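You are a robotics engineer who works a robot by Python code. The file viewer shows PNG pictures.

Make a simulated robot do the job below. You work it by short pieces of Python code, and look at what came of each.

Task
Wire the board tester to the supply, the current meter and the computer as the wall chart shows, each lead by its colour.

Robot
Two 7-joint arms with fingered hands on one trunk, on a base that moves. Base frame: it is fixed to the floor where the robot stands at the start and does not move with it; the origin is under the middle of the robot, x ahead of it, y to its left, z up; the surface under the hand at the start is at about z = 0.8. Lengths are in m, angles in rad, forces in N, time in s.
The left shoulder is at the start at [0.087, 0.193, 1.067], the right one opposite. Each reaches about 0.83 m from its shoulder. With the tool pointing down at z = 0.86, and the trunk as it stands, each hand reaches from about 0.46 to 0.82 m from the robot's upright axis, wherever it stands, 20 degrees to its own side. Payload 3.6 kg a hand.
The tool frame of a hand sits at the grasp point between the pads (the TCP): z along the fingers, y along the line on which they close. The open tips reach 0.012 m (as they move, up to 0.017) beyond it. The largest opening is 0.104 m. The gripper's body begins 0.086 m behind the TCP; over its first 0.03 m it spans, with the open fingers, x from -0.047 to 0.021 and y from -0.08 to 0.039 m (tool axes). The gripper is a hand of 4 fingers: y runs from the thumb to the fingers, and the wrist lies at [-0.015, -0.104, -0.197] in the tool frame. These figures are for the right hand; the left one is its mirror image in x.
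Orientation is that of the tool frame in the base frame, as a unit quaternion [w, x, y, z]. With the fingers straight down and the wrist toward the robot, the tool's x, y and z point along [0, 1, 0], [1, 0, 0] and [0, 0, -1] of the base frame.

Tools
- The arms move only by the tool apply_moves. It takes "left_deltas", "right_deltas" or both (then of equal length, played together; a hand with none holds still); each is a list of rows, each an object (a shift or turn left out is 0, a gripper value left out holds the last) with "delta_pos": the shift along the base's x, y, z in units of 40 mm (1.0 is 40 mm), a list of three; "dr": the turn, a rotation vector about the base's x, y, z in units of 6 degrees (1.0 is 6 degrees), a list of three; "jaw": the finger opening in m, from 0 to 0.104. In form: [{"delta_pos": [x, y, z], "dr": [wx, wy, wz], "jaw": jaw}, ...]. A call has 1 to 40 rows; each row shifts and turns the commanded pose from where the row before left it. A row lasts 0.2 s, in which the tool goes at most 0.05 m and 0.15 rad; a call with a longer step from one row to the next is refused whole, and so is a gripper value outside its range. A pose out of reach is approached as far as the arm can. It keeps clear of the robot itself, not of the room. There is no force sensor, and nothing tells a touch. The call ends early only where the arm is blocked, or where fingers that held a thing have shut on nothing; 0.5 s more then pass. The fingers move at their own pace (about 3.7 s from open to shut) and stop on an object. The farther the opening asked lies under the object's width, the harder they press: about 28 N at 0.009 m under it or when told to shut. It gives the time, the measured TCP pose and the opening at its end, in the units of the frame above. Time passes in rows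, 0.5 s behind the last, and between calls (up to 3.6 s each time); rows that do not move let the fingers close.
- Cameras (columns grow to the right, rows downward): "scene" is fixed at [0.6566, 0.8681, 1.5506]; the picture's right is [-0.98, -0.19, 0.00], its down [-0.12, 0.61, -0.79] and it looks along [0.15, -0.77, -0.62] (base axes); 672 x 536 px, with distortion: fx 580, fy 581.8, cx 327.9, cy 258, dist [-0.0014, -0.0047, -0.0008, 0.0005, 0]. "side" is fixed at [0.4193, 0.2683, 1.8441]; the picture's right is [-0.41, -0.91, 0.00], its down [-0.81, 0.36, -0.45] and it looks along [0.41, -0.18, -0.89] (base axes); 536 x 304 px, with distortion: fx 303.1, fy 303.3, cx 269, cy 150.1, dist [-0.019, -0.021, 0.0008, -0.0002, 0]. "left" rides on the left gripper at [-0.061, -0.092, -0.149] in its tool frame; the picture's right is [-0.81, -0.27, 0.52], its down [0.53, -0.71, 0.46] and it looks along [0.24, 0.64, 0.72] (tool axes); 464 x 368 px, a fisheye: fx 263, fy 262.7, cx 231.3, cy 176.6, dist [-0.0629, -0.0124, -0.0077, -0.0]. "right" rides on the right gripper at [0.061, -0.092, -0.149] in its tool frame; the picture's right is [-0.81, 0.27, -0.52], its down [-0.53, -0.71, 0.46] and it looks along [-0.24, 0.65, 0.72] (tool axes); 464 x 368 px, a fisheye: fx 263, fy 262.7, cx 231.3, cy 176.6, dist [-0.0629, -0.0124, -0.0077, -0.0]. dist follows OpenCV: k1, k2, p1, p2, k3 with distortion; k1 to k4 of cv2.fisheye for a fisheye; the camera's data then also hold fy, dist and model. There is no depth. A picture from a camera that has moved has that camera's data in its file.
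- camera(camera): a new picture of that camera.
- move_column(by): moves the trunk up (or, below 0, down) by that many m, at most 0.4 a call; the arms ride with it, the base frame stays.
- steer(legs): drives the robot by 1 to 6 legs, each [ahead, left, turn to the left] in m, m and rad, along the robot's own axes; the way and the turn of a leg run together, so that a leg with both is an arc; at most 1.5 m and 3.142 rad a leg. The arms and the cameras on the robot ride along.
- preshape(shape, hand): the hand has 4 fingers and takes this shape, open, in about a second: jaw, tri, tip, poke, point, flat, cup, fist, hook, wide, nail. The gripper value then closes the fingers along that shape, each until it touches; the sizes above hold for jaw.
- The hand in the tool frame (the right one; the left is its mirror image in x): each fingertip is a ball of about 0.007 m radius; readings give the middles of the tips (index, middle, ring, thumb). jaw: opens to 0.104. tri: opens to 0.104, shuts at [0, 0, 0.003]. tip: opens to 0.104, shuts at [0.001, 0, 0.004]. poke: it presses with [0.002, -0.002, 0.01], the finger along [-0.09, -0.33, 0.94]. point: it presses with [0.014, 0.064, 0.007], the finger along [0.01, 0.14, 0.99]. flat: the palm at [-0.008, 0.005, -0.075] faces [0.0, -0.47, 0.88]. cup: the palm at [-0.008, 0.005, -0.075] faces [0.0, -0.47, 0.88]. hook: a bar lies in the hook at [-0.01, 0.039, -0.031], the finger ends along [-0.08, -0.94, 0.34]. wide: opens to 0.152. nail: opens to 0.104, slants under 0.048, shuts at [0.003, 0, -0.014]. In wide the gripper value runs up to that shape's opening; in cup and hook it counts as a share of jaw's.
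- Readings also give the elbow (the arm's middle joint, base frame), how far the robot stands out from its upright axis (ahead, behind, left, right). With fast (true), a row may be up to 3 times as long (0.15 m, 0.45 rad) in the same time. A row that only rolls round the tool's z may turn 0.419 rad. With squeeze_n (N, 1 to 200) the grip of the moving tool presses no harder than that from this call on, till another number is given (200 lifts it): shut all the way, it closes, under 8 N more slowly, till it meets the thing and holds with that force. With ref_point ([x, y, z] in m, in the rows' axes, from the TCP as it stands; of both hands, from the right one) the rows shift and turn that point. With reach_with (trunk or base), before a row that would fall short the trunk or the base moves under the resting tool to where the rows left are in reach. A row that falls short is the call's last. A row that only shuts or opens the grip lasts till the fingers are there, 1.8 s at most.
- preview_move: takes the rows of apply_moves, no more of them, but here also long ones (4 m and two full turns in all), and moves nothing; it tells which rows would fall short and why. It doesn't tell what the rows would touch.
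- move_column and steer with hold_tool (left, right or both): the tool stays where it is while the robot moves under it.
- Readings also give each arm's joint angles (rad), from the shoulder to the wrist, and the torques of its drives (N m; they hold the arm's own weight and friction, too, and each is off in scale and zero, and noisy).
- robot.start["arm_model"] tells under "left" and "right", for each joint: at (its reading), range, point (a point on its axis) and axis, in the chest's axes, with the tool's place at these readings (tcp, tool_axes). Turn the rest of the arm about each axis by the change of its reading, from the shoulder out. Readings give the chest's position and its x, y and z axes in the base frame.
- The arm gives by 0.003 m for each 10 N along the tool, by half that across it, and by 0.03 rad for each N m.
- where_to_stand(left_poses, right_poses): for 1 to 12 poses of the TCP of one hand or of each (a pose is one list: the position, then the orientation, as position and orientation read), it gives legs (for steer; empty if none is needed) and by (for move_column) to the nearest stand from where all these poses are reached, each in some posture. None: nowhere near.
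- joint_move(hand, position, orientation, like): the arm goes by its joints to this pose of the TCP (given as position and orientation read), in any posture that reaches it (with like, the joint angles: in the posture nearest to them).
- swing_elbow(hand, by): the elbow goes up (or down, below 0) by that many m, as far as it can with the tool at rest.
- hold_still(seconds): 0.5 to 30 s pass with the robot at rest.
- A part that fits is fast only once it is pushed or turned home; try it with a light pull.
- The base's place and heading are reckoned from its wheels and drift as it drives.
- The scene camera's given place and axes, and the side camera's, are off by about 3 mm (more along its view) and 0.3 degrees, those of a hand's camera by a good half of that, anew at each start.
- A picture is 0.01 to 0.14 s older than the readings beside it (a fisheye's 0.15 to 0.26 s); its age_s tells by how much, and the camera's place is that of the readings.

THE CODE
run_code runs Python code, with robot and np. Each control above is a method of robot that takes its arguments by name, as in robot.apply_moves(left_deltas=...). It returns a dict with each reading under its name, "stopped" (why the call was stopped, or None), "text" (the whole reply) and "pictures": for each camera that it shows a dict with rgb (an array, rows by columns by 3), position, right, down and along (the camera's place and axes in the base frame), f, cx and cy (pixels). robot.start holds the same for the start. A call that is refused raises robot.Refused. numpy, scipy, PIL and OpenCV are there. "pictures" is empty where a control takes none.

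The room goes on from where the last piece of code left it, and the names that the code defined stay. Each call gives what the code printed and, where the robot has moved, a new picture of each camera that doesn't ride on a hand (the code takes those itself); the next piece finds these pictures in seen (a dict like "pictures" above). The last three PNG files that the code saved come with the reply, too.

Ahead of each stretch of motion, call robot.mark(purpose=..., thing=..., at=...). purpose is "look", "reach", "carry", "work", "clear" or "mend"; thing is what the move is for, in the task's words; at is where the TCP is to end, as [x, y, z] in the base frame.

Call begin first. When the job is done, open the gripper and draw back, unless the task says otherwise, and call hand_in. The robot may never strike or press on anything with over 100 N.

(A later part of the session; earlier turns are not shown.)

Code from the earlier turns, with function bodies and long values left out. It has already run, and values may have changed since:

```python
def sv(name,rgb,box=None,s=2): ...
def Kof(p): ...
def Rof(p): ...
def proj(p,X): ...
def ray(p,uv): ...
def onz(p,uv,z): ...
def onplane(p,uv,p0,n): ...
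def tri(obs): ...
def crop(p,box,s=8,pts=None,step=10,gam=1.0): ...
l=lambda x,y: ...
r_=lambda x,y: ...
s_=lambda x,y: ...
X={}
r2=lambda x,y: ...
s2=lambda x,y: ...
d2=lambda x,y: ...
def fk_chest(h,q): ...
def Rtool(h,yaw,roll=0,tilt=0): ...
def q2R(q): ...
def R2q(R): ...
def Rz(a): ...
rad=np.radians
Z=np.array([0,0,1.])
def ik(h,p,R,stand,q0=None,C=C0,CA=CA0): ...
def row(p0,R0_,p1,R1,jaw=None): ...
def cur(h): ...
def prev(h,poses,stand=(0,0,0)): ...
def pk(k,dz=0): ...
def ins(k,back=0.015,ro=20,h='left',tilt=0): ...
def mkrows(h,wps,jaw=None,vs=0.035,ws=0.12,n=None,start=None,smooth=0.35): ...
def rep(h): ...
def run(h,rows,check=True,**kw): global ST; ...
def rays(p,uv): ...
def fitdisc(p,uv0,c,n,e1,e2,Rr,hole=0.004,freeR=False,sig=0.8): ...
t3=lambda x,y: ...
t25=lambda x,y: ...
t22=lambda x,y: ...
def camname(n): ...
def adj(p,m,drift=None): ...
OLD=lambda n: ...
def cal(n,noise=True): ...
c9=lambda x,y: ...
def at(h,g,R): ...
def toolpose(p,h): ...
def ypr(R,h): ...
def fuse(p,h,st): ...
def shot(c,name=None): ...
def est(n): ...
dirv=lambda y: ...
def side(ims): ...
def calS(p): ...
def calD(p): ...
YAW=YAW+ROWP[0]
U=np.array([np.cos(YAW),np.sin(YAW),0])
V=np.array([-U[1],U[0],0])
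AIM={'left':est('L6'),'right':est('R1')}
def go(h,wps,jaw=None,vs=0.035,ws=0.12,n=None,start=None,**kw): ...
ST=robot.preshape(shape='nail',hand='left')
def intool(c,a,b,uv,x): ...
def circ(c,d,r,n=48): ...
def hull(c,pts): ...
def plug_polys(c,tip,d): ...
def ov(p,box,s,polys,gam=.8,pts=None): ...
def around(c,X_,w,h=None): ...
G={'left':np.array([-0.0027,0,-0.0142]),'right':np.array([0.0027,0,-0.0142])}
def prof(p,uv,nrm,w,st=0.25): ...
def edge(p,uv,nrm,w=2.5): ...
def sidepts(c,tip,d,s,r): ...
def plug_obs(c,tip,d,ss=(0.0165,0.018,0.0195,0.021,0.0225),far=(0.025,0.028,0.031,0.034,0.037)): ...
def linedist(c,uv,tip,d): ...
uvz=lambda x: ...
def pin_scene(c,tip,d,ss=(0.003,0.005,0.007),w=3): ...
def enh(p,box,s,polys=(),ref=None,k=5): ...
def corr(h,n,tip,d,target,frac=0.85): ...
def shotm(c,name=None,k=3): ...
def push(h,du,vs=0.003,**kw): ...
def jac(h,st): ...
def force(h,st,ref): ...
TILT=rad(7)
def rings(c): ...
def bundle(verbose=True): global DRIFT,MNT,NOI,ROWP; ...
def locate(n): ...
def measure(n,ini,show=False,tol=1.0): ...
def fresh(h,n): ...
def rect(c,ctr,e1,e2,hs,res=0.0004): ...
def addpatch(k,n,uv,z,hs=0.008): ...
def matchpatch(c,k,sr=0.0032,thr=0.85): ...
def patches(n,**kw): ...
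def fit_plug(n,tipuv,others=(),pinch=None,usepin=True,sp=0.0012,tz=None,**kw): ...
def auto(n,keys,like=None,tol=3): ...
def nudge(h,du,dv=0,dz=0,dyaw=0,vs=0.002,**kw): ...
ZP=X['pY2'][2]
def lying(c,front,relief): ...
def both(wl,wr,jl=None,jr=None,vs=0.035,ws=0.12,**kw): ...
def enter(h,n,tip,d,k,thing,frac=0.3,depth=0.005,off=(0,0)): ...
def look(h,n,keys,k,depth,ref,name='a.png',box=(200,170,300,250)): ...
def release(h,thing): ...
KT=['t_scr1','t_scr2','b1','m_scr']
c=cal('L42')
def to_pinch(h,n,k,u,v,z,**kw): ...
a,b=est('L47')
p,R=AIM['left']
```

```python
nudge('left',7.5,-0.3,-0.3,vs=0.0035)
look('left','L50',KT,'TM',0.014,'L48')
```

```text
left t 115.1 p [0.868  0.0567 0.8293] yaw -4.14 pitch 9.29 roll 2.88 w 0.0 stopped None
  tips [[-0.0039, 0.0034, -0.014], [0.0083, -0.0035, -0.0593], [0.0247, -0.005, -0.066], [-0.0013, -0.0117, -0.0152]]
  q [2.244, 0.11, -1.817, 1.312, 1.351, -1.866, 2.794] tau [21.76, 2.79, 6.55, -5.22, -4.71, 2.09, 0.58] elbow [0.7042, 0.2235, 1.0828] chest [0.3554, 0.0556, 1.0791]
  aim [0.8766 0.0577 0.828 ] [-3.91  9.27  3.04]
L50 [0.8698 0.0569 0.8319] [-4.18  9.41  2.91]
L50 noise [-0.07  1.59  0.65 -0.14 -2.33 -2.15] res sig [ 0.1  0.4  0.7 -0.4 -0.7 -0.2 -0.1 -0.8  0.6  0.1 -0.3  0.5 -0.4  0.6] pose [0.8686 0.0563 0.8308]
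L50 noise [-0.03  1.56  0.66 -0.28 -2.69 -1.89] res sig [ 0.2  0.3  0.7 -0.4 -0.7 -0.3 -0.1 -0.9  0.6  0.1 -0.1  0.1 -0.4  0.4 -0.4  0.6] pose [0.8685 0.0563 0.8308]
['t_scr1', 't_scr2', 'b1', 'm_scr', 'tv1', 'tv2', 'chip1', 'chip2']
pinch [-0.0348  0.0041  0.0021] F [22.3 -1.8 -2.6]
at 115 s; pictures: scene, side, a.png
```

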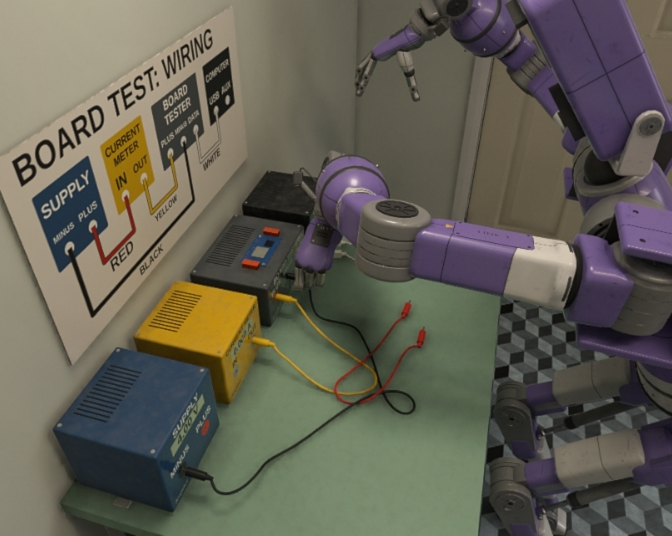

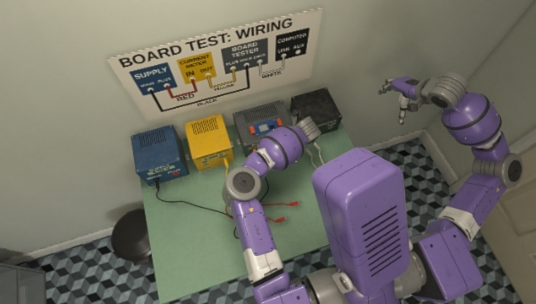

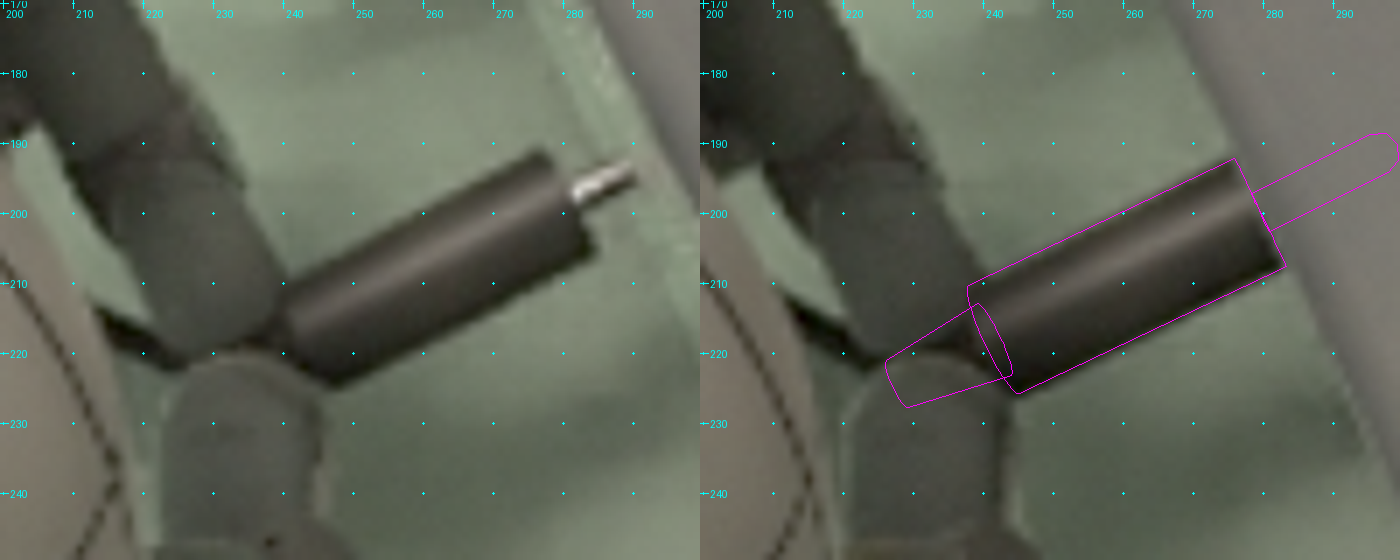

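```python
def pulltest(h,thing,back=6.5,fwd=13,dv=-1.3,dz=0,pull=6,sq=9,jaw=0.017):
    robot.mark(purpose='work',thing='light pull on '+thing,at=AIM[h][0].tolist())
    p,R=AIM[h]; p1=p-back*1e-3*U; p2=p1+(fwd*U+dv*V+dz*Z)*1e-3
    rows=mkrows(h,[(p1,R)],jaw,n=1,start=(p,R))+[{'jaw':jaw+0.003}]+mkrows(h,[(p2,R)],None,n=2,start=(p1,R))
    run(h,rows,check=False); AIM[h]=(p2,R); ref=dict(ST)
    run(h,[{'jaw':0.0}],check=False,squeeze_n=sq)
    nudge(h,-pull,vs=0.003); print('pull',force(h,ST,ref))
pulltest('left','black plug in board tester MINUS')
look('left','L51',KT,'TM',0.014,'L48')
S51=shotm('scene','S51'); D51=shotm('side','D51',5)
side([crop(S51,(325,290,435,425),7,gam=.7),crop(D51,(215,185,315,250),7,gam=.7)]).save('b.png')
crop(S51,(390,295,435,355),16,gam=.7).save('c.png')
```

```text
left t 116.7 p [0.8817 0.0554 0.8285] yaw -3.90 pitch 9.51 roll 2.90 w 0.0213 stopped None
  tips [[-0.002, 0.0176, -0.0132], [0.0095, -0.0038, -0.047], [0.0245, -0.0075, -0.055], [-0.0019, -0.0181, -0.0149]]
  q [2.244, 0.084, -1.836, 1.244, 1.351, -1.84, 2.758] tau [17.34, 0.02, 5.58, -1.13, -0.48, -0.51, -0.11] elbow [0.7045, 0.2193, 1.087] chest [0.358, 0.0537, 1.0799]
left t 118.4 p [0.8815 0.0549 0.8286] yaw -3.90 pitch 9.63 roll 2.90 w 0.0054 stopped None
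  tips [[-0.0043, 0.0077, -0.013], [0.0083, -0.0032, -0.0521], [0.0247, -0.0072, -0.0597], [-0.0027, -0.0149, -0.0148]]
  q [2.244, 0.084, -1.836, 1.246, 1.349, -1.84, 2.759] tau [18.1, 0.44, 5.47, -1.54, -0.48, -0.72, -0.06] elbow [0.7045, 0.2193, 1.087] chest [0.358, 0.0535, 1.0799]
left t 119.3 p [0.8794 0.0543 0.8307] yaw -3.78 pitch 9.62 roll 2.90 w 0.0045 stopped None
  tips [[-0.0043, 0.0077, -0.013], [0.0076, -0.0029, -0.0582], [0.0251, -0.0036, -0.0662], [-0.0046, -0.0141, -0.0157]]
  q [2.246, 0.093, -1.831, 1.269, 1.351, -1.847, 2.777] tau [15.93, 0.32, 5.51, 0.58, 1.01, -1.59, -0.21] elbow [0.7027, 0.2193, 1.0831] chest [0.3591, 0.0532, 1.08]
  aim [0.877  0.0564 0.828 ] [-3.91  9.27  3.04]
pull [-8.2  1.4  1.2]
L51 [0.8782 0.0551 0.8301] [-3.89  9.59  2.81]
L51 noise [ 2.45 -0.31 -0.48  0.32 -0.67 -1.48] res sig [ 0.1  0.5  1.  -0.  -0.5 -0.5  0.3 -0.8  0.4  0.1 -0.2  0.2 -0.4  0.3 -0.4  0.3] pose [0.8805 0.0543 0.8297]
L51 noise [ 2.45 -0.31 -0.48  0.33 -0.67 -1.49] res sig [ 0.1  0.5  1.  -0.  -0.5 -0.5  0.3 -0.8  0.4  0.1 -0.2  0.2 -0.4  0.3 -0.4  0.3] pose [0.8805 0.0543 0.8297]
['t_scr1', 't_scr2', 'b1', 'm_scr', 'tv1', 'tv2', 'chip1', 'chip2']
pinch [-0.0228  0.0032  0.0011] F [-8.5  1.7 -0.1]
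at 119 s; pictures: scene, side, a.png, b.png, c.png
```

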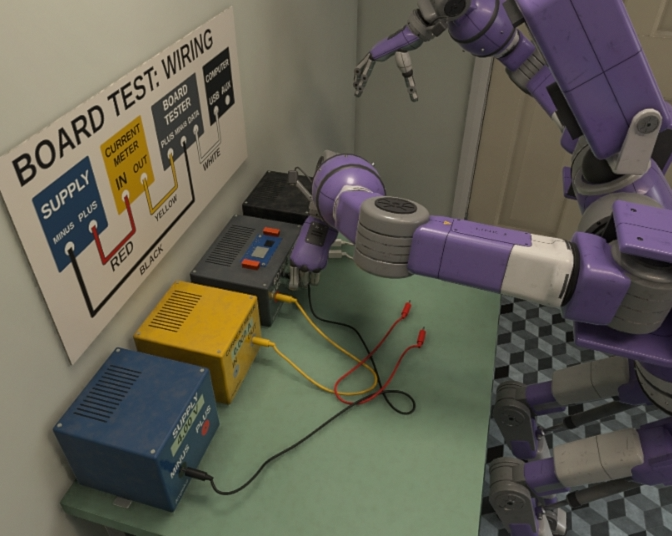

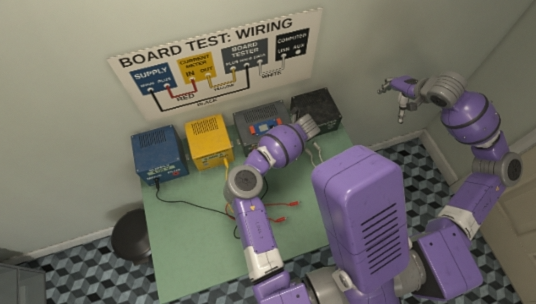

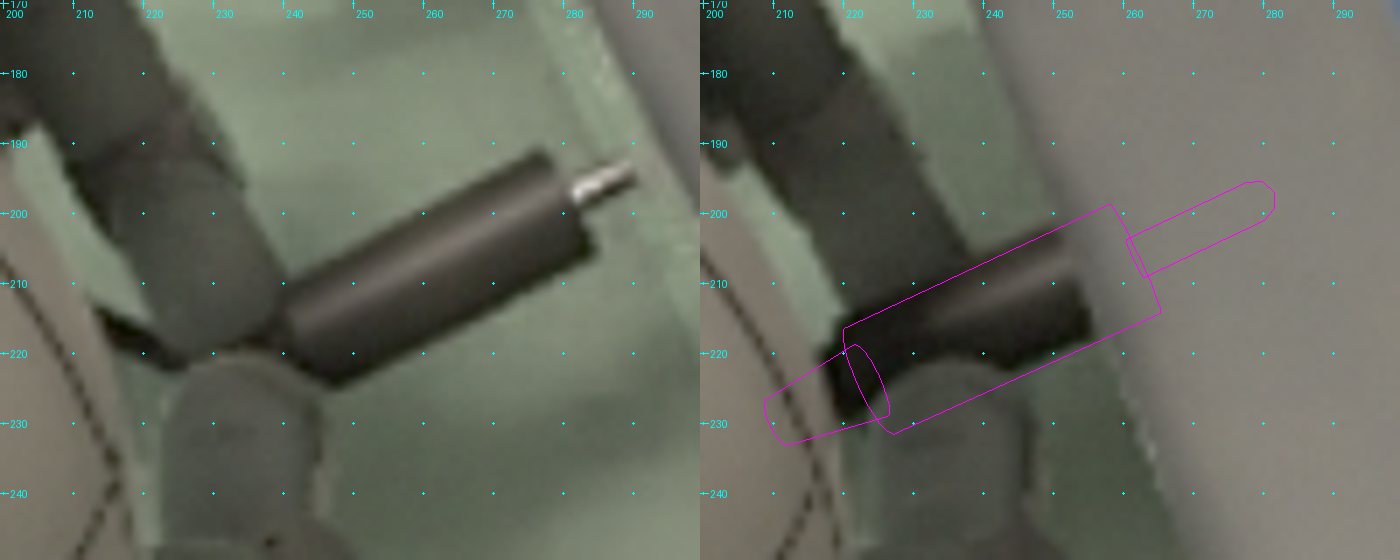

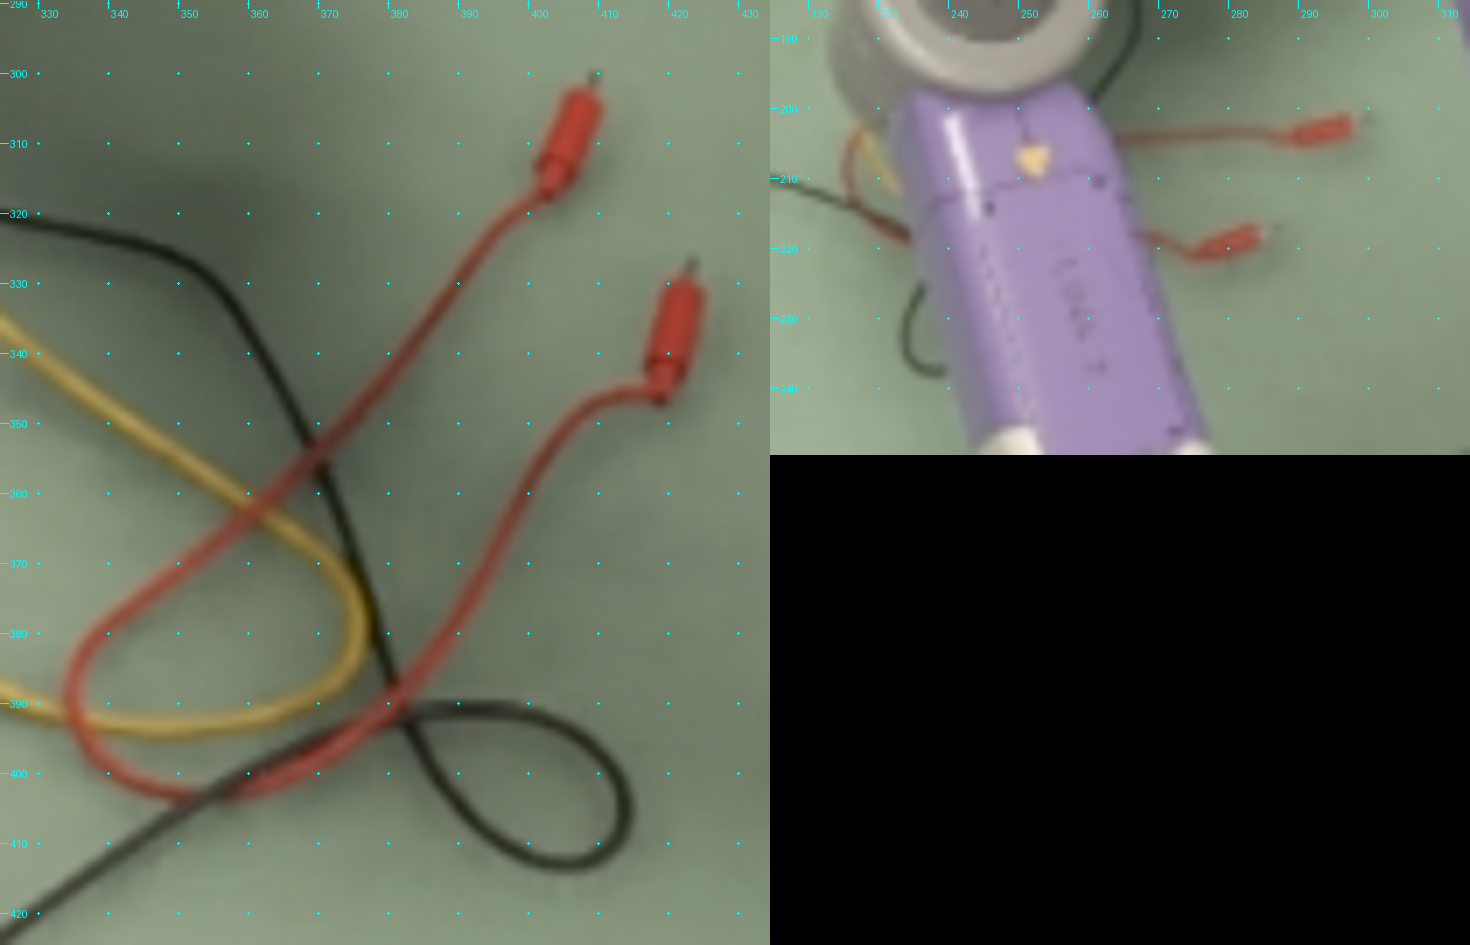

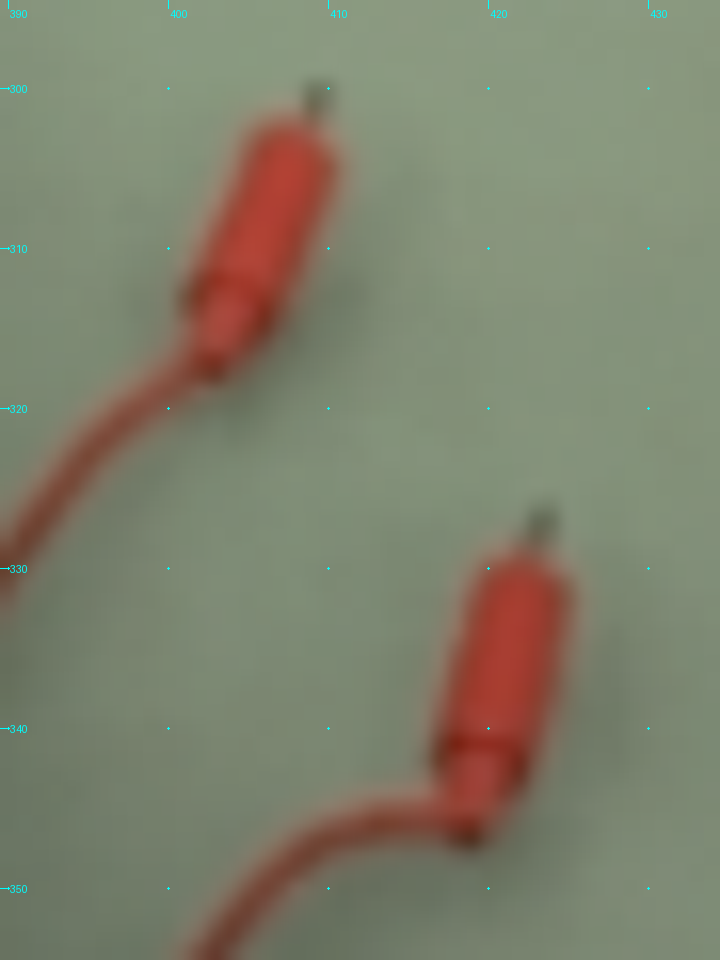

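```python
cs=calS(S51)
def lying2(c,tipuv,relief):
    f=onz(c,np.array(tipuv,float),ZP); r=onz(c,np.array(relief,float),ZP); d=(f-r)/np.linalg.norm(f-r); y=np.degrees(np.arctan2(d[1],d[0])); print('tip',f,'len',np.linalg.norm(f-r).round(4),'yaw',y.round(1)); return (f+r)/2+0.0255*d,y
tR1,yR1=lying2(cs,(409.6,300.0),(402.6,317.0)); tR2,yR2=lying2(cs,(423.5,326.5),(418.7,346.0))
def pickpose(t,y):
    R=Rtool('left',rad(y+1),0,TILT); g=t-0.0345*dirv(y)+0.0008*R[:,1]; g[2]=ZP-0.0015; return g,R
gR1,RR1=pickpose(tR1,yR1)
release('left','black plug in board tester MINUS'); p,R=AIM['left']
robot.mark(purpose='reach',thing='red lead, first plug',at=at('left',gR1,RR1)[0].tolist())
go('left',[(p-0.008*U+0.035*Z,R),at('left',gR1+0.07*Z+[0.05,0,0],Rtool('left',rad(yR1+8),0,TILT)),at('left',gR1+0.026*Z,RR1)],vs=0.03,ws=0.13)
L52=fresh('left','L52'); auto('L52',['DATA','USB']); sv('a.png',L52['rgb'],None,2.5)
S52=shotm('scene','S52'); cs=calS(S52)
c=cal('L52'); side([ov(c,(200,180,300,260),8,plug_polys(c,tR1,dirv(yR1)),gam=.6),ov(cs,around(cs,X['TM']-.02*U+.03*V,22),14,plug_polys(cs,X['TM']+.014*U,U)+plug_polys(cs,X['TP']+.014*U,U),gam=.6)]).save('b.png')
```

```text
tip [0.6706 0.0333 0.8049] len 0.0495 yaw -100.0
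tip [0.6398 0.0993 0.8049] len 0.0497 yaw -95.7
left t 120.7 p [0.8745 0.0543 0.8278] yaw -3.89 pitch 9.51 roll 3.01 w 0.0199 stopped None
  tips [[-0.0031, 0.0169, -0.0135], [0.0074, -0.0039, -0.0473], [0.0252, -0.007, -0.0559], [-0.0031, -0.018, -0.0153]]
  q [2.246, 0.094, -1.831, 1.281, 1.354, -1.848, 2.784] tau [17.64, 0.69, 5.68, -1.13, -0.46, -0.59, -0.05] elbow [0.7033, 0.2175, 1.0825] chest [0.3586, 0.0549, 1.0796]
NOT RUN: left hand would fall short: row 17 (row 17: joint 4 at its end (1 is at the shoulder); short by 0.015 m and 0.035 rad; the last pose is in reach with the trunk moved by 0.05 m; with reach_with the robot looks for a place from which the rows are in reach)
left fingertips at the last pose, as now bent (base frame): [[0.695, 0.064, 0.83], [0.677, 0.082, 0.864], [0.677, 0.1, 0.87], [0.662, 0.069, 0.832]]
Traceback (most recent call last):
  File "code76", line 11, in <module>
    go('left',[(p-0.008*U+0.035*Z,R),at('left',gR1+0.07*Z+[0.05,0,0],Rtool('left',rad(yR1+8),0,TILT)),at('left',gR1+0.026*Z,RR1)],vs=0.03,ws=0.13)
    ~~^^^^^^^^^^^^^^^^^^^^^^^^^^^^^^^^^^^^^^^^^^^^^^^^^^^^^^^^^^^^^^^^^^^^^^^^^^^^^^^^^^^^^^^^^^^^^^^^^^^^^^^^^^^^^^^^^^^^^^^^^^^^^^^^^^^^^^^^^^^^
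  File "code18", line 5, in go
    run(h,mkrows(h,wps,jaw,vs,ws,n,AIM[h] if start is None else start),**kw); AIM[h]=(np.array(wps[-1][0],float),wps[-1][1]); print('  aim',AIM[h][0],ypr(AIM[h][1],h))
    ~~~^^^^^^^^^^^^^^^^^^^^^^^^^^^^^^^^^^^^^^^^^^^^^^^^^^^^^^^^^^^^^^^^^^^^^
  File "code8", line 33, in run
    if 'every row is in reach' not in t: print('NOT RUN:',t); raise RuntimeError('preview')
                                                              ^^^^^^^^^^^^^^^^^^^^^^^^^^^^^
RuntimeError: preview
at 121 s; pictures: scene, side
```

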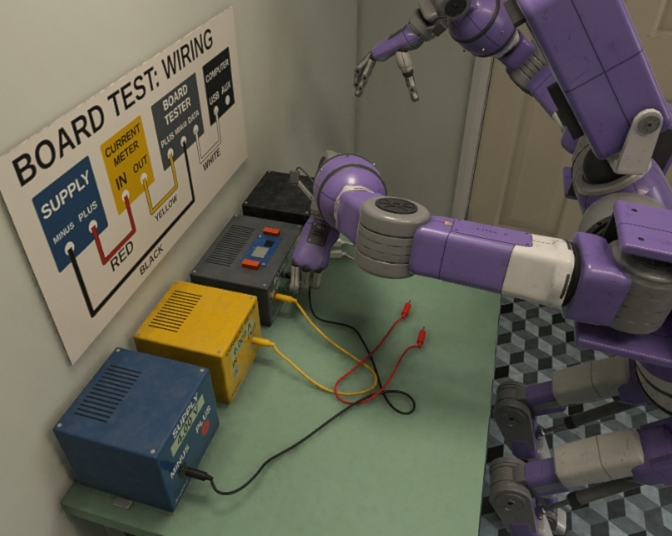

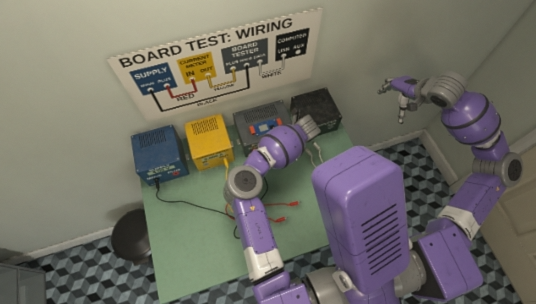

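```python
gR2,RR2=pickpose(tR2,yR2)
RI=Rtool('left',YAW,rad(3),rad(9.5))
def PP(w): return list(map(float,w[0]))+R2q(w[1])
A=[at('left',gR1,RR1),at('left',gR1+.05*Z,RR1)]; B=[at('left',gR2,RR2),at('left',gR2+.04*Z,RR2)]; C=[at('left',X[k]-0.02*U,RI) for k in('IN','SP','SM')]
for nm,ps in (('A',A),('B',B),('AB',A+B),('ABC',A+B+C)): print(nm,robot.where_to_stand(left_poses=[PP(w) for w in ps])['text'].replace('\n',' '))
print(prev('left',[at('left',gR1+0.07*Z+[0.08,0,0],RR1)]+B[::-1]))
```

```text
A legs: [] by: 0.1
B legs: [[-0.075, 0.0, 0.0]] by: 0.0
AB legs: [[-0.075, 0.0, 0.0]] by: 0.0
ABC legs: [[0.0, 0.15, 0.0]] by: 0.0
left hand would fall short: row 2, 3 (row 2: joint 4 at its end (1 is at the shoulder); short by 0.075 m and 0.035 rad; the last pose is in reach with the trunk moved by 0.1 m; with reach_with the robot looks for a place from which the rows are in reach)
left fingertips at the last pose, as now bent (base frame): [[0.662, 0.131, 0.804], [0.642, 0.148, 0.838], [0.641, 0.166, 0.843], [0.628, 0.134, 0.806]]
at 121 s; pictures: scene, side
```

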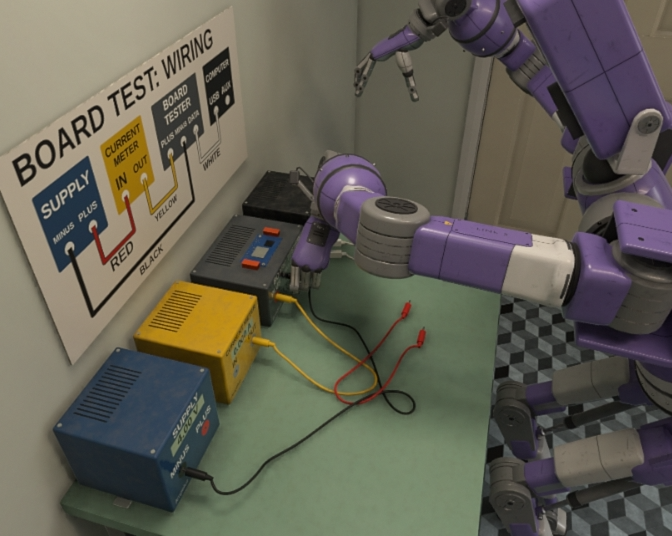

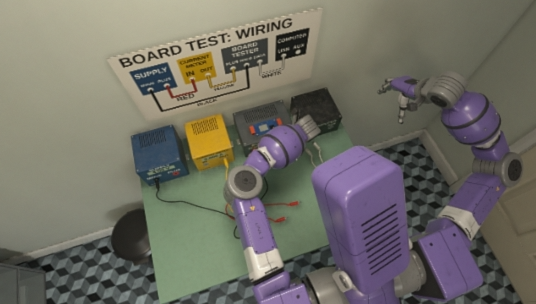

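```python
cr=cal('R17')
W={}
for k,a,b,l31,l40 in [('W1',(135.8,246.3),(133.9,261.5),0,0),('W2',(157.7,251.8),(155.7,266.8),0,0)]:
    f=onz(cr,np.array(a),0.811); r=onz(cr,np.array(b),0.811); dd=(f-r)/np.linalg.norm(f-r); W[k]=(f,np.degrees(np.arctan2(dd[1],dd[0]))); print(k,f,r,np.linalg.norm(f-r),W[k][1])
for sh in [0.16*V,0.19*V,0.17*V-0.025*U]:
    st=(sh[0],sh[1],0); print('==',sh)
    print(prev('left',[at('left',gR1+0.07*Z+[0.08,0,0],Rtool('left',rad(-70),0,TILT))]+A[::-1]+[A[1],at('left',[0.78,0.2,0.88],Rtool('left',rad(-50),0,TILT)),at('left',X['IN']-0.07*U,RI),C[0],at('left',[0.78,0.2,0.88],Rtool('left',rad(-50),0,TILT))]+B[::-1]+[B[1],at('left',[0.78,0.25,0.88],Rtool('left',rad(-50),0,TILT)),at('left',X['SP']-0.07*U,RI),C[1],C[2]],st).split('\n')[0])
    RW=Rtool('right',rad(10),0,TILT); RJ=Rtool('right',YAW,0,rad(9))
    print(prev('right',[at('right',W['W2'][0]+0.08*Z,RW),at('right',W['W2'][0]-.02*U,RW),at('right',W['W1'][0]-.02*U,Rtool('right',rad(10),rad(-15),TILT)),at('right',W['W1'][0]-.02*U,Rtool('right',rad(10),rad(50),TILT)),at('right',X['DATA']-.07*U,RJ),at('right',X['DATA']-.015*U,RJ),at('right',X['USB']-.07*U,RJ),at('right',X['USB']-.015*U,RJ)],st).split('\n')[0])
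```

```text
W1 [ 0.8523 -0.0754  0.811 ] [ 0.8253 -0.0819  0.811 ] 0.027815264487946793 13.467972855224179
W2 [ 0.8611 -0.1152  0.811 ] [ 0.8335 -0.1208  0.811 ] 0.028137780490311935 11.447311369049018
== [0.0148 0.1593 0.    ]
every row is in reach
right hand would fall short: row 5, 6, 7 (row 5: the arm would meet the other arm; short by 0.011 m and 0.157 rad; another posture of the arm reaches the last pose; with reach_with the robot looks for a place from which the rows are in reach)
== [0.0175 0.1892 0.    ]
every row is in reach
right hand would fall short: row 6 (row 6: the arm would meet the other arm; short by 0.054 m and 0.035 rad; another posture of the arm reaches the last pose; with reach_with the robot looks for a place from which the rows are in reach)
== [-0.0092  0.1716  0.    ]
every row is in reach
right hand would fall short: row 5, 6, 7 (row 5: the arm would meet the other arm; short by 0.01 m and 0.157 rad; another posture of the arm reaches the last pose; with reach_with the robot looks for a place from which the rows are in reach)
at 121 s; pictures: scene, side
```

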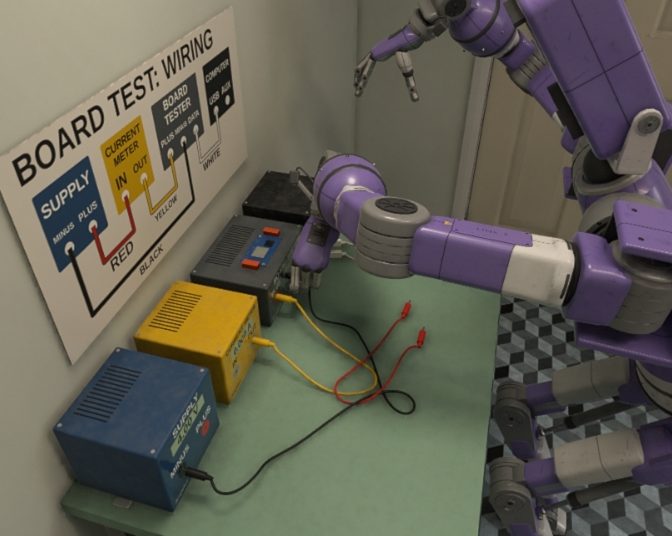

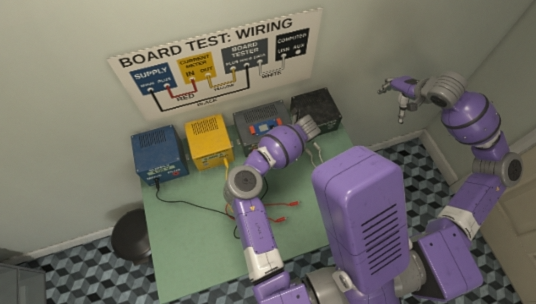

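```python
p,R=AIM['left']
go('left',[(p-0.008*U+0.035*Z,R),at('left',gR1+0.07*Z+[0.07,0,0],Rtool('left',rad(-85),0,TILT))],vs=0.03,ws=0.13)
ST=robot.steer(legs=[[0,0.18,0]],hold_tool='left'); print(ST['stopped'],ST['robot x, y, heading']); rep('left'); rep('right')
AIM['left']=cur('left'); AIM['right']=cur('right')
L52=fresh('left','L52'); R52=fresh('right','R52')
ov(cal('L52'),(0,0,464,368),3,rings(cal('L52'))).save('a.png'); ov(cal('R52'),(0,0,464,368),3,rings(cal('R52'))).save('b.png')
S52=shotm('scene','S52'); cs=calS(S52)
ov(cs,around(cs,X['TM']-.02*U+.03*V,22),14,plug_polys(cs,X['TM']+.014*U,U)+plug_polys(cs,X['TP']+.014*U,U),gam=.6).save('c.png')
```

```text
left t 124.1 p [0.7483 0.0657 0.8609] yaw -84.65 pitch 6.99 roll -0.16 w 0.02 stopped None
  tips [[-0.0032, 0.018, -0.0132], [0.0083, -0.0043, -0.0472], [0.0252, -0.007, -0.0559], [-0.0035, -0.0161, -0.0142]]
  q [2.449, 0.581, -1.904, 2.327, 0.965, -1.431, 2.059] tau [13.01, 0.5, 6.05, -0.65, -0.72, -0.25, -0.09] elbow [0.6723, 0.3721, 1.1336] chest [0.3579, 0.0527, 1.0791]
  aim [0.7472 0.0673 0.859 ] [-85.   7.  -0.]
None [0.3055, 0.2451, -0.084]
left t 128.3 p [0.7499 0.0715 0.8603] yaw -84.74 pitch 6.98 roll -0.17 w 0.02 stopped None
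  tips [[-0.0032, 0.018, -0.0132], [0.0083, -0.0043, -0.0472], [0.0252, -0.007, -0.0559], [-0.0035, -0.0161, -0.0142]]
  q [2.388, -0.016, -1.787, 1.861, 1.091, -1.524, 2.152] tau [13.66, 1.79, 6.65, -1.06, -0.75, -0.29, -0.02] elbow [0.7086, 0.3705, 1.1251] chest [0.3754, 0.2398, 1.078]
right t 128.3 p [ 0.7836 -0.1144  1.0704] yaw 85.22 pitch 0.00 roll -0.00 w 0.1038 stopped None
  tips [[0.0063, 0.058, 0.0038], [-0.0114, 0.0594, 0.0037], [-0.0276, 0.0585, 0.0002], [-0.0003, -0.0592, 0.0024]]
  q [2.279, 1.208, -1.009, 1.88, -1.73, 1.676, -2.531] tau [10.48, -1.67, 5.58, -0.48, -0.34, -0.63, 0.01] elbow [0.481, -0.2455, 1.0961] chest [0.3754, 0.2398, 1.078]
L52 [0.7503 0.0705 0.8598] [-84.74   6.99  -0.14]
R52 [ 0.7851 -0.116   1.0714] [85.29  0.1  -0.12]
at 128 s; pictures: scene, side, a.png, b.png, c.png
```

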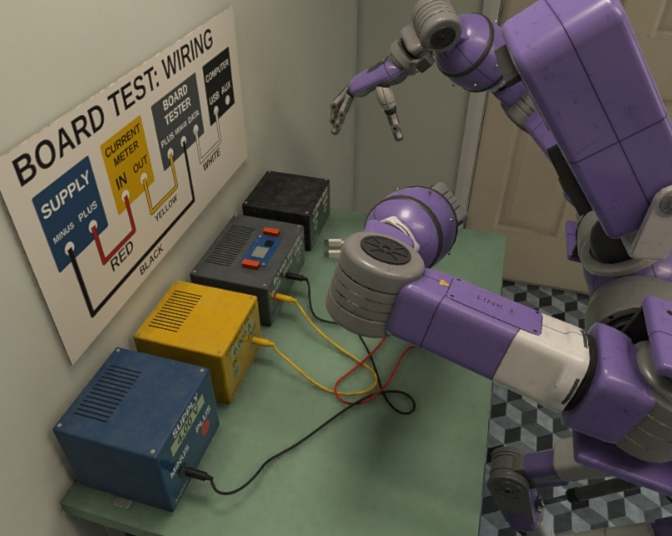

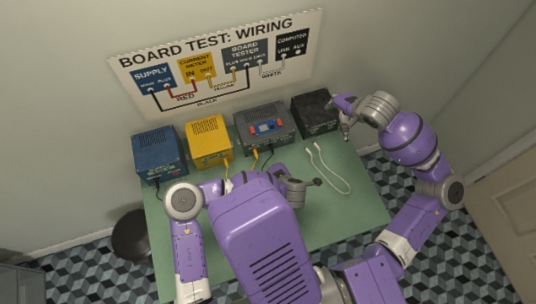

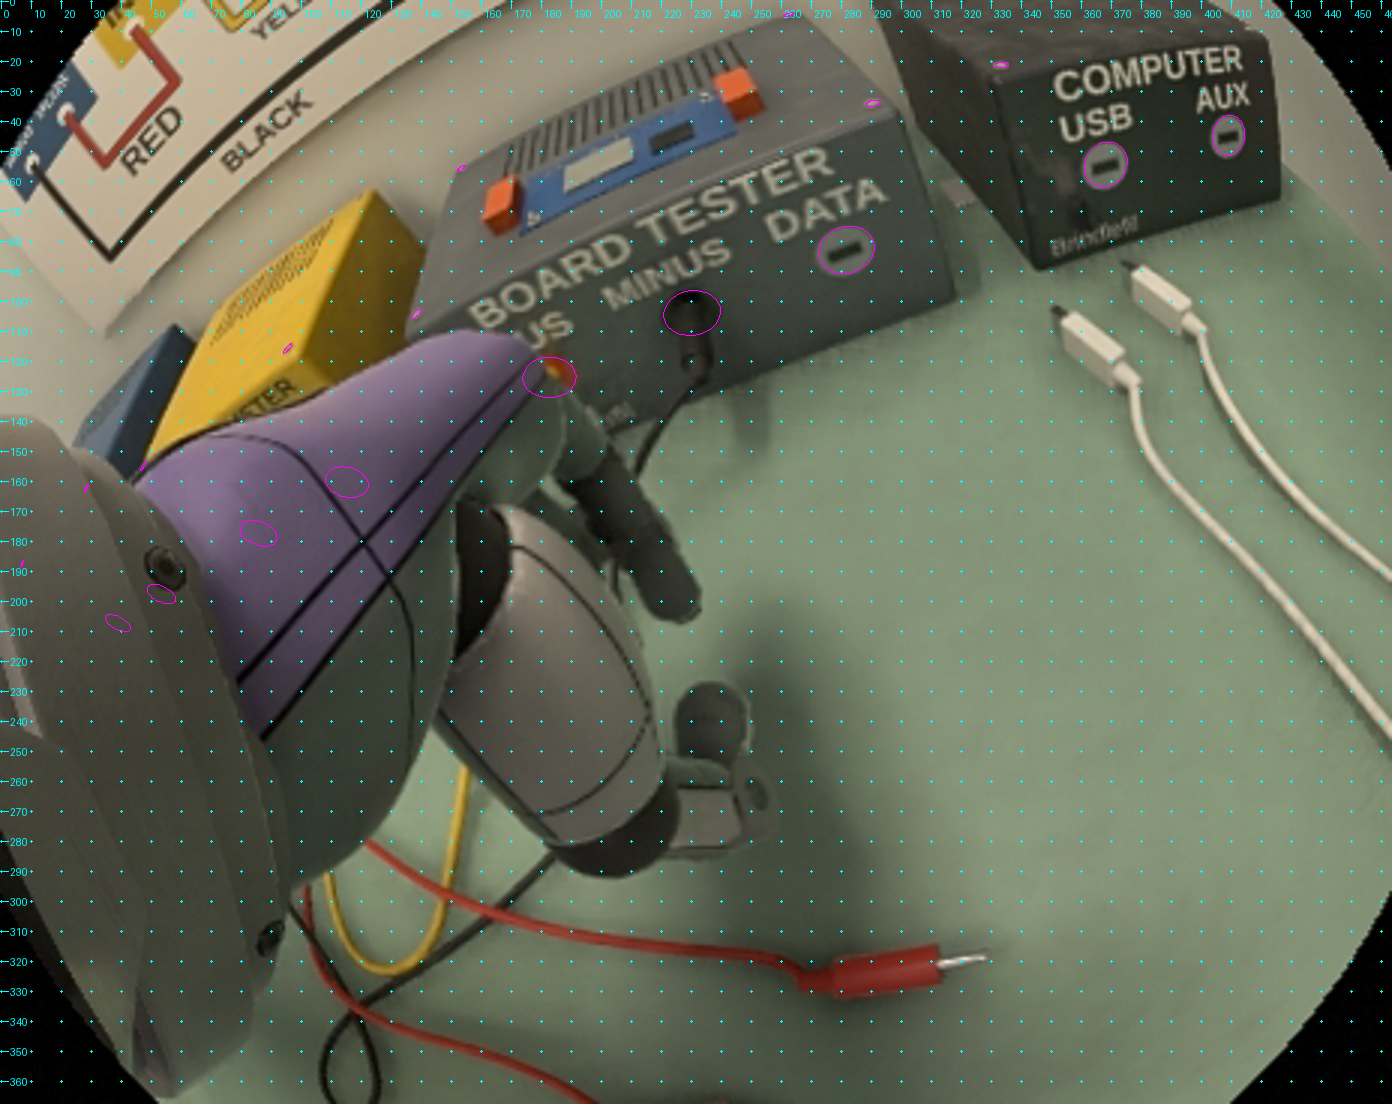

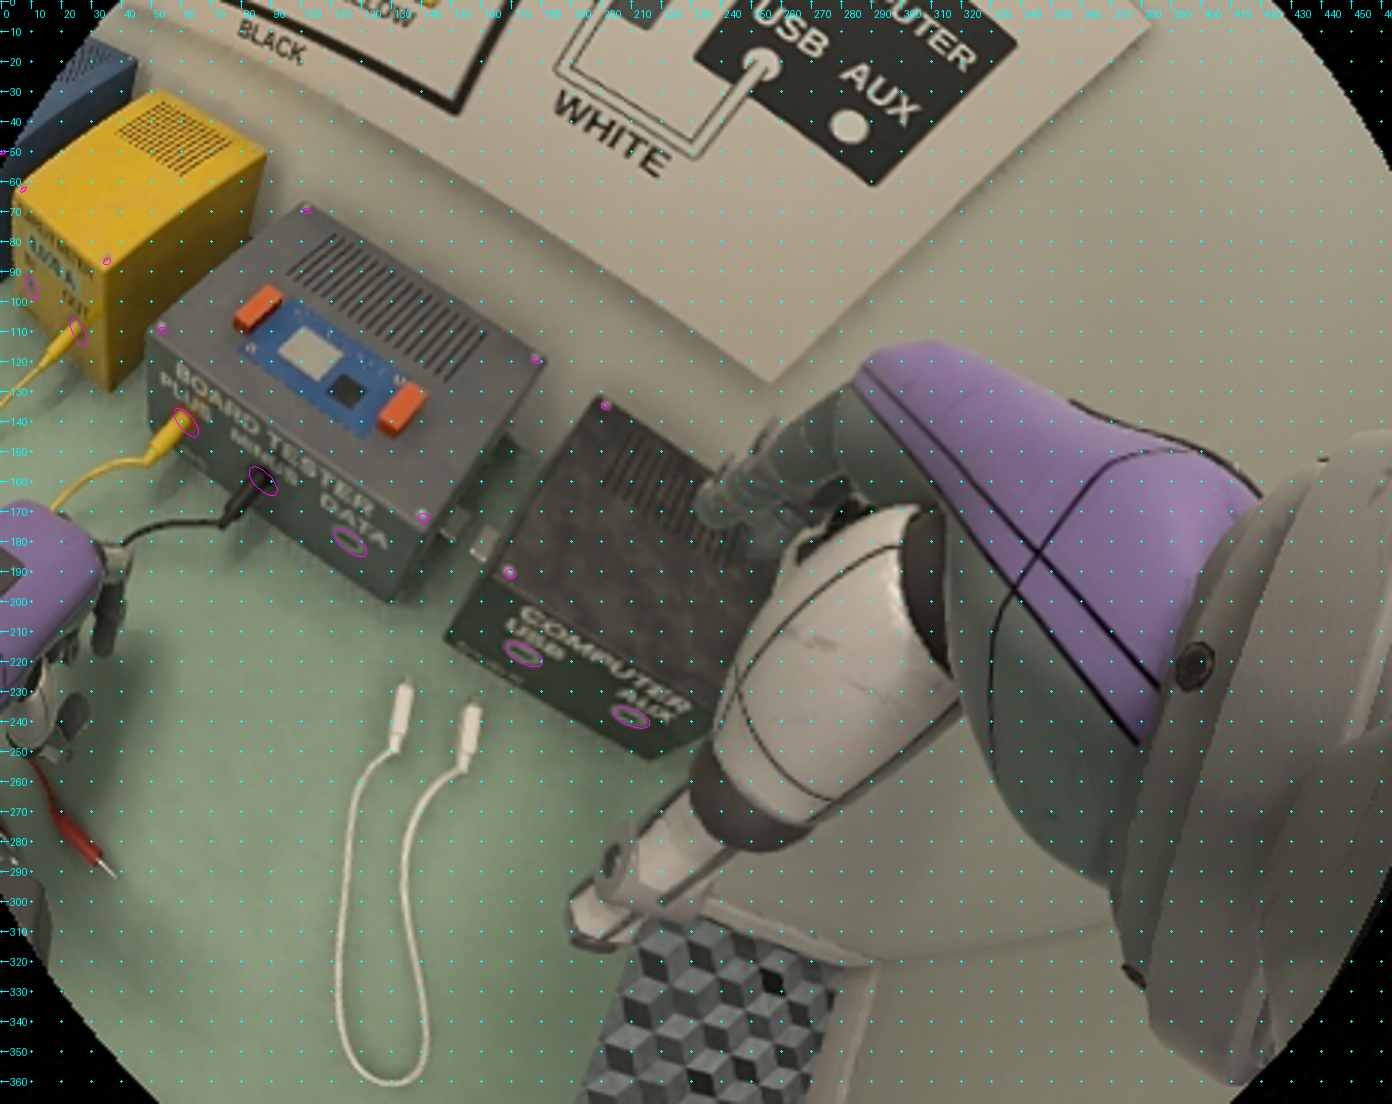

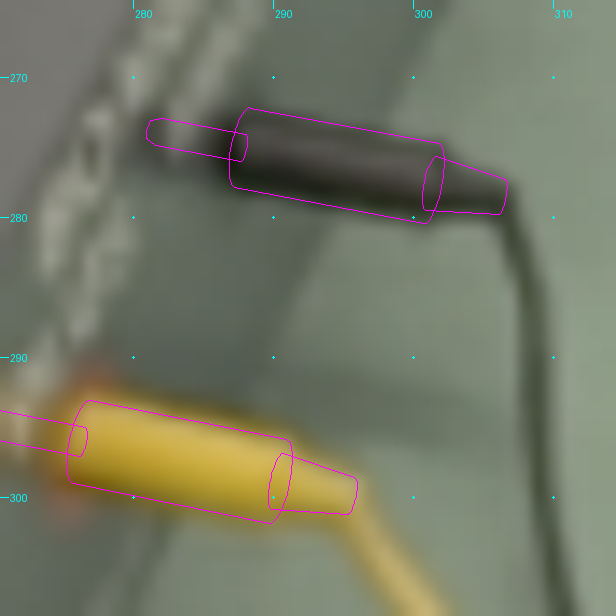

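```python
auto('L52',['DATA','USB','AUX','t_scr2','c_scr1']); auto('R52',['DATA','USB','AUX','t_scr2','c_scr1','t_scr1'])
t,y=lying2(cal('L52'),t3(992,957),t3(797,983)); print(t-tR1,y-yR1)
assert np.linalg.norm(t-tR1)<0.004
g,RR=pickpose((2*t+tR1)/3,(y+yR1)/2); AIM['left']=est('L52')
go('left',[at('left',g+0.03*Z,RR),at('left',g+0.018*Z,RR)],vs=0.02)
L53=fresh('left','L53'); auto('L53',['DATA','USB']); AIM['left']=est('L53')
def grasp(g,RR,h='left'):
    go(h,[at(h,g,RR)],vs=0.009)
    run(h,[{'jaw':0.0}],check=False,squeeze_n=5)
    assert 0.008<ST[h+'_grip_width']<0.013 and ST[h+'_position'][2]<0.7935
def lift(g,RR,thing,to,h='left'):
    robot.mark(purpose='carry',thing=thing,at=list(map(float,to)))
    go(h,[at(h,g+0.016*Z,RR)],n=2,squeeze_n=13)
    assert ST[h+'_grip_width']>0.0045
grasp(g,RR)
lift(g,RR,'red lead, first plug to current meter IN',at('left',X['IN']-0.04*U,RI)[0])
go('left',[at('left',g+0.07*Z+[0.03,0.02,0],Rtool('left',rad(y+10),0,TILT)),at('left',X['IN']-0.10*U+0.04*Z-0.005*V,Rtool('left',rad(-15),rad(3),rad(9))),at('left',X['IN']-0.066*U+0.001*Z,RI)],vs=0.025,ws=0.12)
L54=fresh('left','L54'); S54=shotm('scene','S54',5); cs=calS(S54)
sv('a.png',L54['rgb'],None,2.5)
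side([crop(L54,(210,170,300,240),9,gam=.6),crop(S54,around(cs,X['IN']-0.032*U,14),22,gam=.7)]).save('b.png')
```

```text
L52 noise [ 0.46  0.45 -0.44  1.73  0.5  -1.54] res sig [ 0.4 -0.8 -0.1 -0.6 -0.1 -0.6  0.1  1.6  0.9  0.8  0.4 -0.5 -0.5  0.5 -0.8 -0.3] pose [0.7498 0.07   0.8598]
L52 noise [ 0.47  0.47 -0.44  1.79  0.48 -1.52] res sig [ 0.4 -0.8 -0.1 -0.6 -0.1 -0.6  0.   1.6  0.9  0.8  0.4 -0.6 -0.5  0.5 -0.8 -0.3] pose [0.7498 0.07   0.8598]
['DATA', 'USB', 'AUX', 't_scr2', 'c_scr1', 'tv2', 'chip1', 'chip2']
R52 noise [ 0.03  0.78  0.67 -1.24  1.76 -3.54] res sig [ 0.  -0.4 -0.5 -0.6  0.5  0.1 -0.2  0.5 -0.2  0.2 -0.3  0.5  0.8 -0.6 -0.1  0.4  0.3  0.7 -0.2 -0.6] pose [ 0.7848 -0.1171  1.0707]
R52 noise [ 0.09  0.8   0.65 -1.06  1.63 -3.87] res sig [ 0.1 -0.4 -0.5 -0.6  0.4  0.2 -0.2  0.4 -0.2  0.3 -0.2  0.3 -0.7  0.1  1.  -0.5  0.1  0.3  0.4  0.6 -0.1 -0.7] pose [ 0.7848 -0.1171  1.0707]
['DATA', 'USB', 'AUX', 't_scr2', 'c_scr1', 't_scr1', 'mv1', 'tv1', 'tv2', 'chip1', 'chip2']
tip [0.6692 0.032  0.8049] len 0.0525 yaw -101.6
[-0.0011  0.0002  0.    ] -1.6247796724660901
left t 129.8 p [0.6756 0.0692 0.8079] yaw -100.09 pitch 6.99 roll -0.13 w 0.02 stopped None
  tips [[-0.0032, 0.018, -0.0132], [0.0083, -0.0043, -0.0472], [0.0252, -0.007, -0.0559], [-0.0035, -0.0161, -0.0142]]
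  q [2.26, -0.028, -1.854, 2.072, 0.88, -1.503, 2.162] tau [12.31, 0.39, 6.6, -0.11, -0.67, -0.4, -0.02] elbow [0.7148, 0.3688, 1.089] chest [0.3754, 0.2398, 1.0785]
  aim [0.6771 0.0673 0.807 ] [-99.8   7.   -0. ]
L53 [0.678  0.069  0.8074] [-99.96   7.03  -0.14]
L53 noise [ 2.19 -7.32  3.3   1.46  2.83 -4.05] res sig [21.4 -0.5 -3.9  0.3] pose [0.6838 0.0624 0.8076]
drop DATA [ 3.1176 -0.881 ]
L53 noise [ 0.05 -1.82 -1.35  4.73  0.44 -2.16] res sig [ 0.  -0.4] pose [0.6788 0.0672 0.8096]
['USB']
left t 130.7 p [0.6768 0.068  0.7925] yaw -99.74 pitch 6.86 roll 0.23 w 0.0204 stopped None
  tips [[-0.0027, 0.0169, -0.0136], [0.0083, -0.0043, -0.0472], [0.0252, -0.007, -0.0559], [-0.0035, -0.0161, -0.0142]]
  q [2.176, -0.021, -1.841, 2.049, 0.826, -1.536, 2.126] tau [9.27, -0.83, 3.4, -0.03, 0.17, 0.16, -0.1] elbow [0.7146, 0.3699, 1.0575] chest [0.3749, 0.2403, 1.0778]
  aim [0.6771 0.0673 0.789 ] [-99.8   7.   -0. ]
left t 132.2 p [0.6755 0.0674 0.7928] yaw -99.74 pitch 6.86 roll 0.23 w 0.0097 stopped None
  tips [[-0.0044, 0.0091, -0.0151], [0.0086, -0.0037, -0.052], [0.025, -0.0075, -0.0609], [-0.0028, -0.0132, -0.0164]]
  q [2.176, -0.023, -1.843, 2.047, 0.822, -1.534, 2.126] tau [10.45, 0.26, 3.73, 1.04, 0.46, -0.14, -0.24] elbow [0.7146, 0.3699, 1.0575] chest [0.3751, 0.24, 1.0777]
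left t 133.1 p [0.6755 0.0692 0.8032] yaw -99.64 pitch 6.72 roll 0.57 w 0.0065 stopped None
  tips [[-0.0033, 0.0095, -0.0142], [0.0076, -0.0027, -0.0587], [0.0252, -0.0042, -0.0649], [-0.0015, -0.0127, -0.0161]]
  q [2.192, -0.014, -1.813, 2.063, 0.853, -1.553, 2.117] tau [12.23, -0.03, 6.88, -0.07, -0.59, -0.32, -0.06] elbow [0.7154, 0.3704, 1.0674] chest [0.3755, 0.2399, 1.0777]
  aim [0.6771 0.0673 0.805 ] [-99.8   7.   -0. ]
left t 137.0 p [0.8589 0.299  0.8298] yaw -4.56 pitch 9.09 roll 3.43 w 0.0062 stopped None
  tips [[-0.0033, 0.0095, -0.0142], [0.008, -0.0028, -0.058], [0.0249, -0.0038, -0.0661], [-0.003, -0.0122, -0.015]]
  q [2.365, 0.302, -1.939, 1.623, 1.44, -1.782, 2.899] tau [17.23, 0.27, 6.14, -1.23, -0.31, -0.55, -0.04] elbow [0.7161, 0.472, 1.1129] chest [0.3738, 0.2398, 1.0761]
  aim [0.8595 0.2992 0.8297] [-4.79  9.49  3.04]
L54 [0.8595 0.2989 0.8294] [-4.57  9.13  3.33]
at 137 s; pictures: scene, side, a.png, b.png
```

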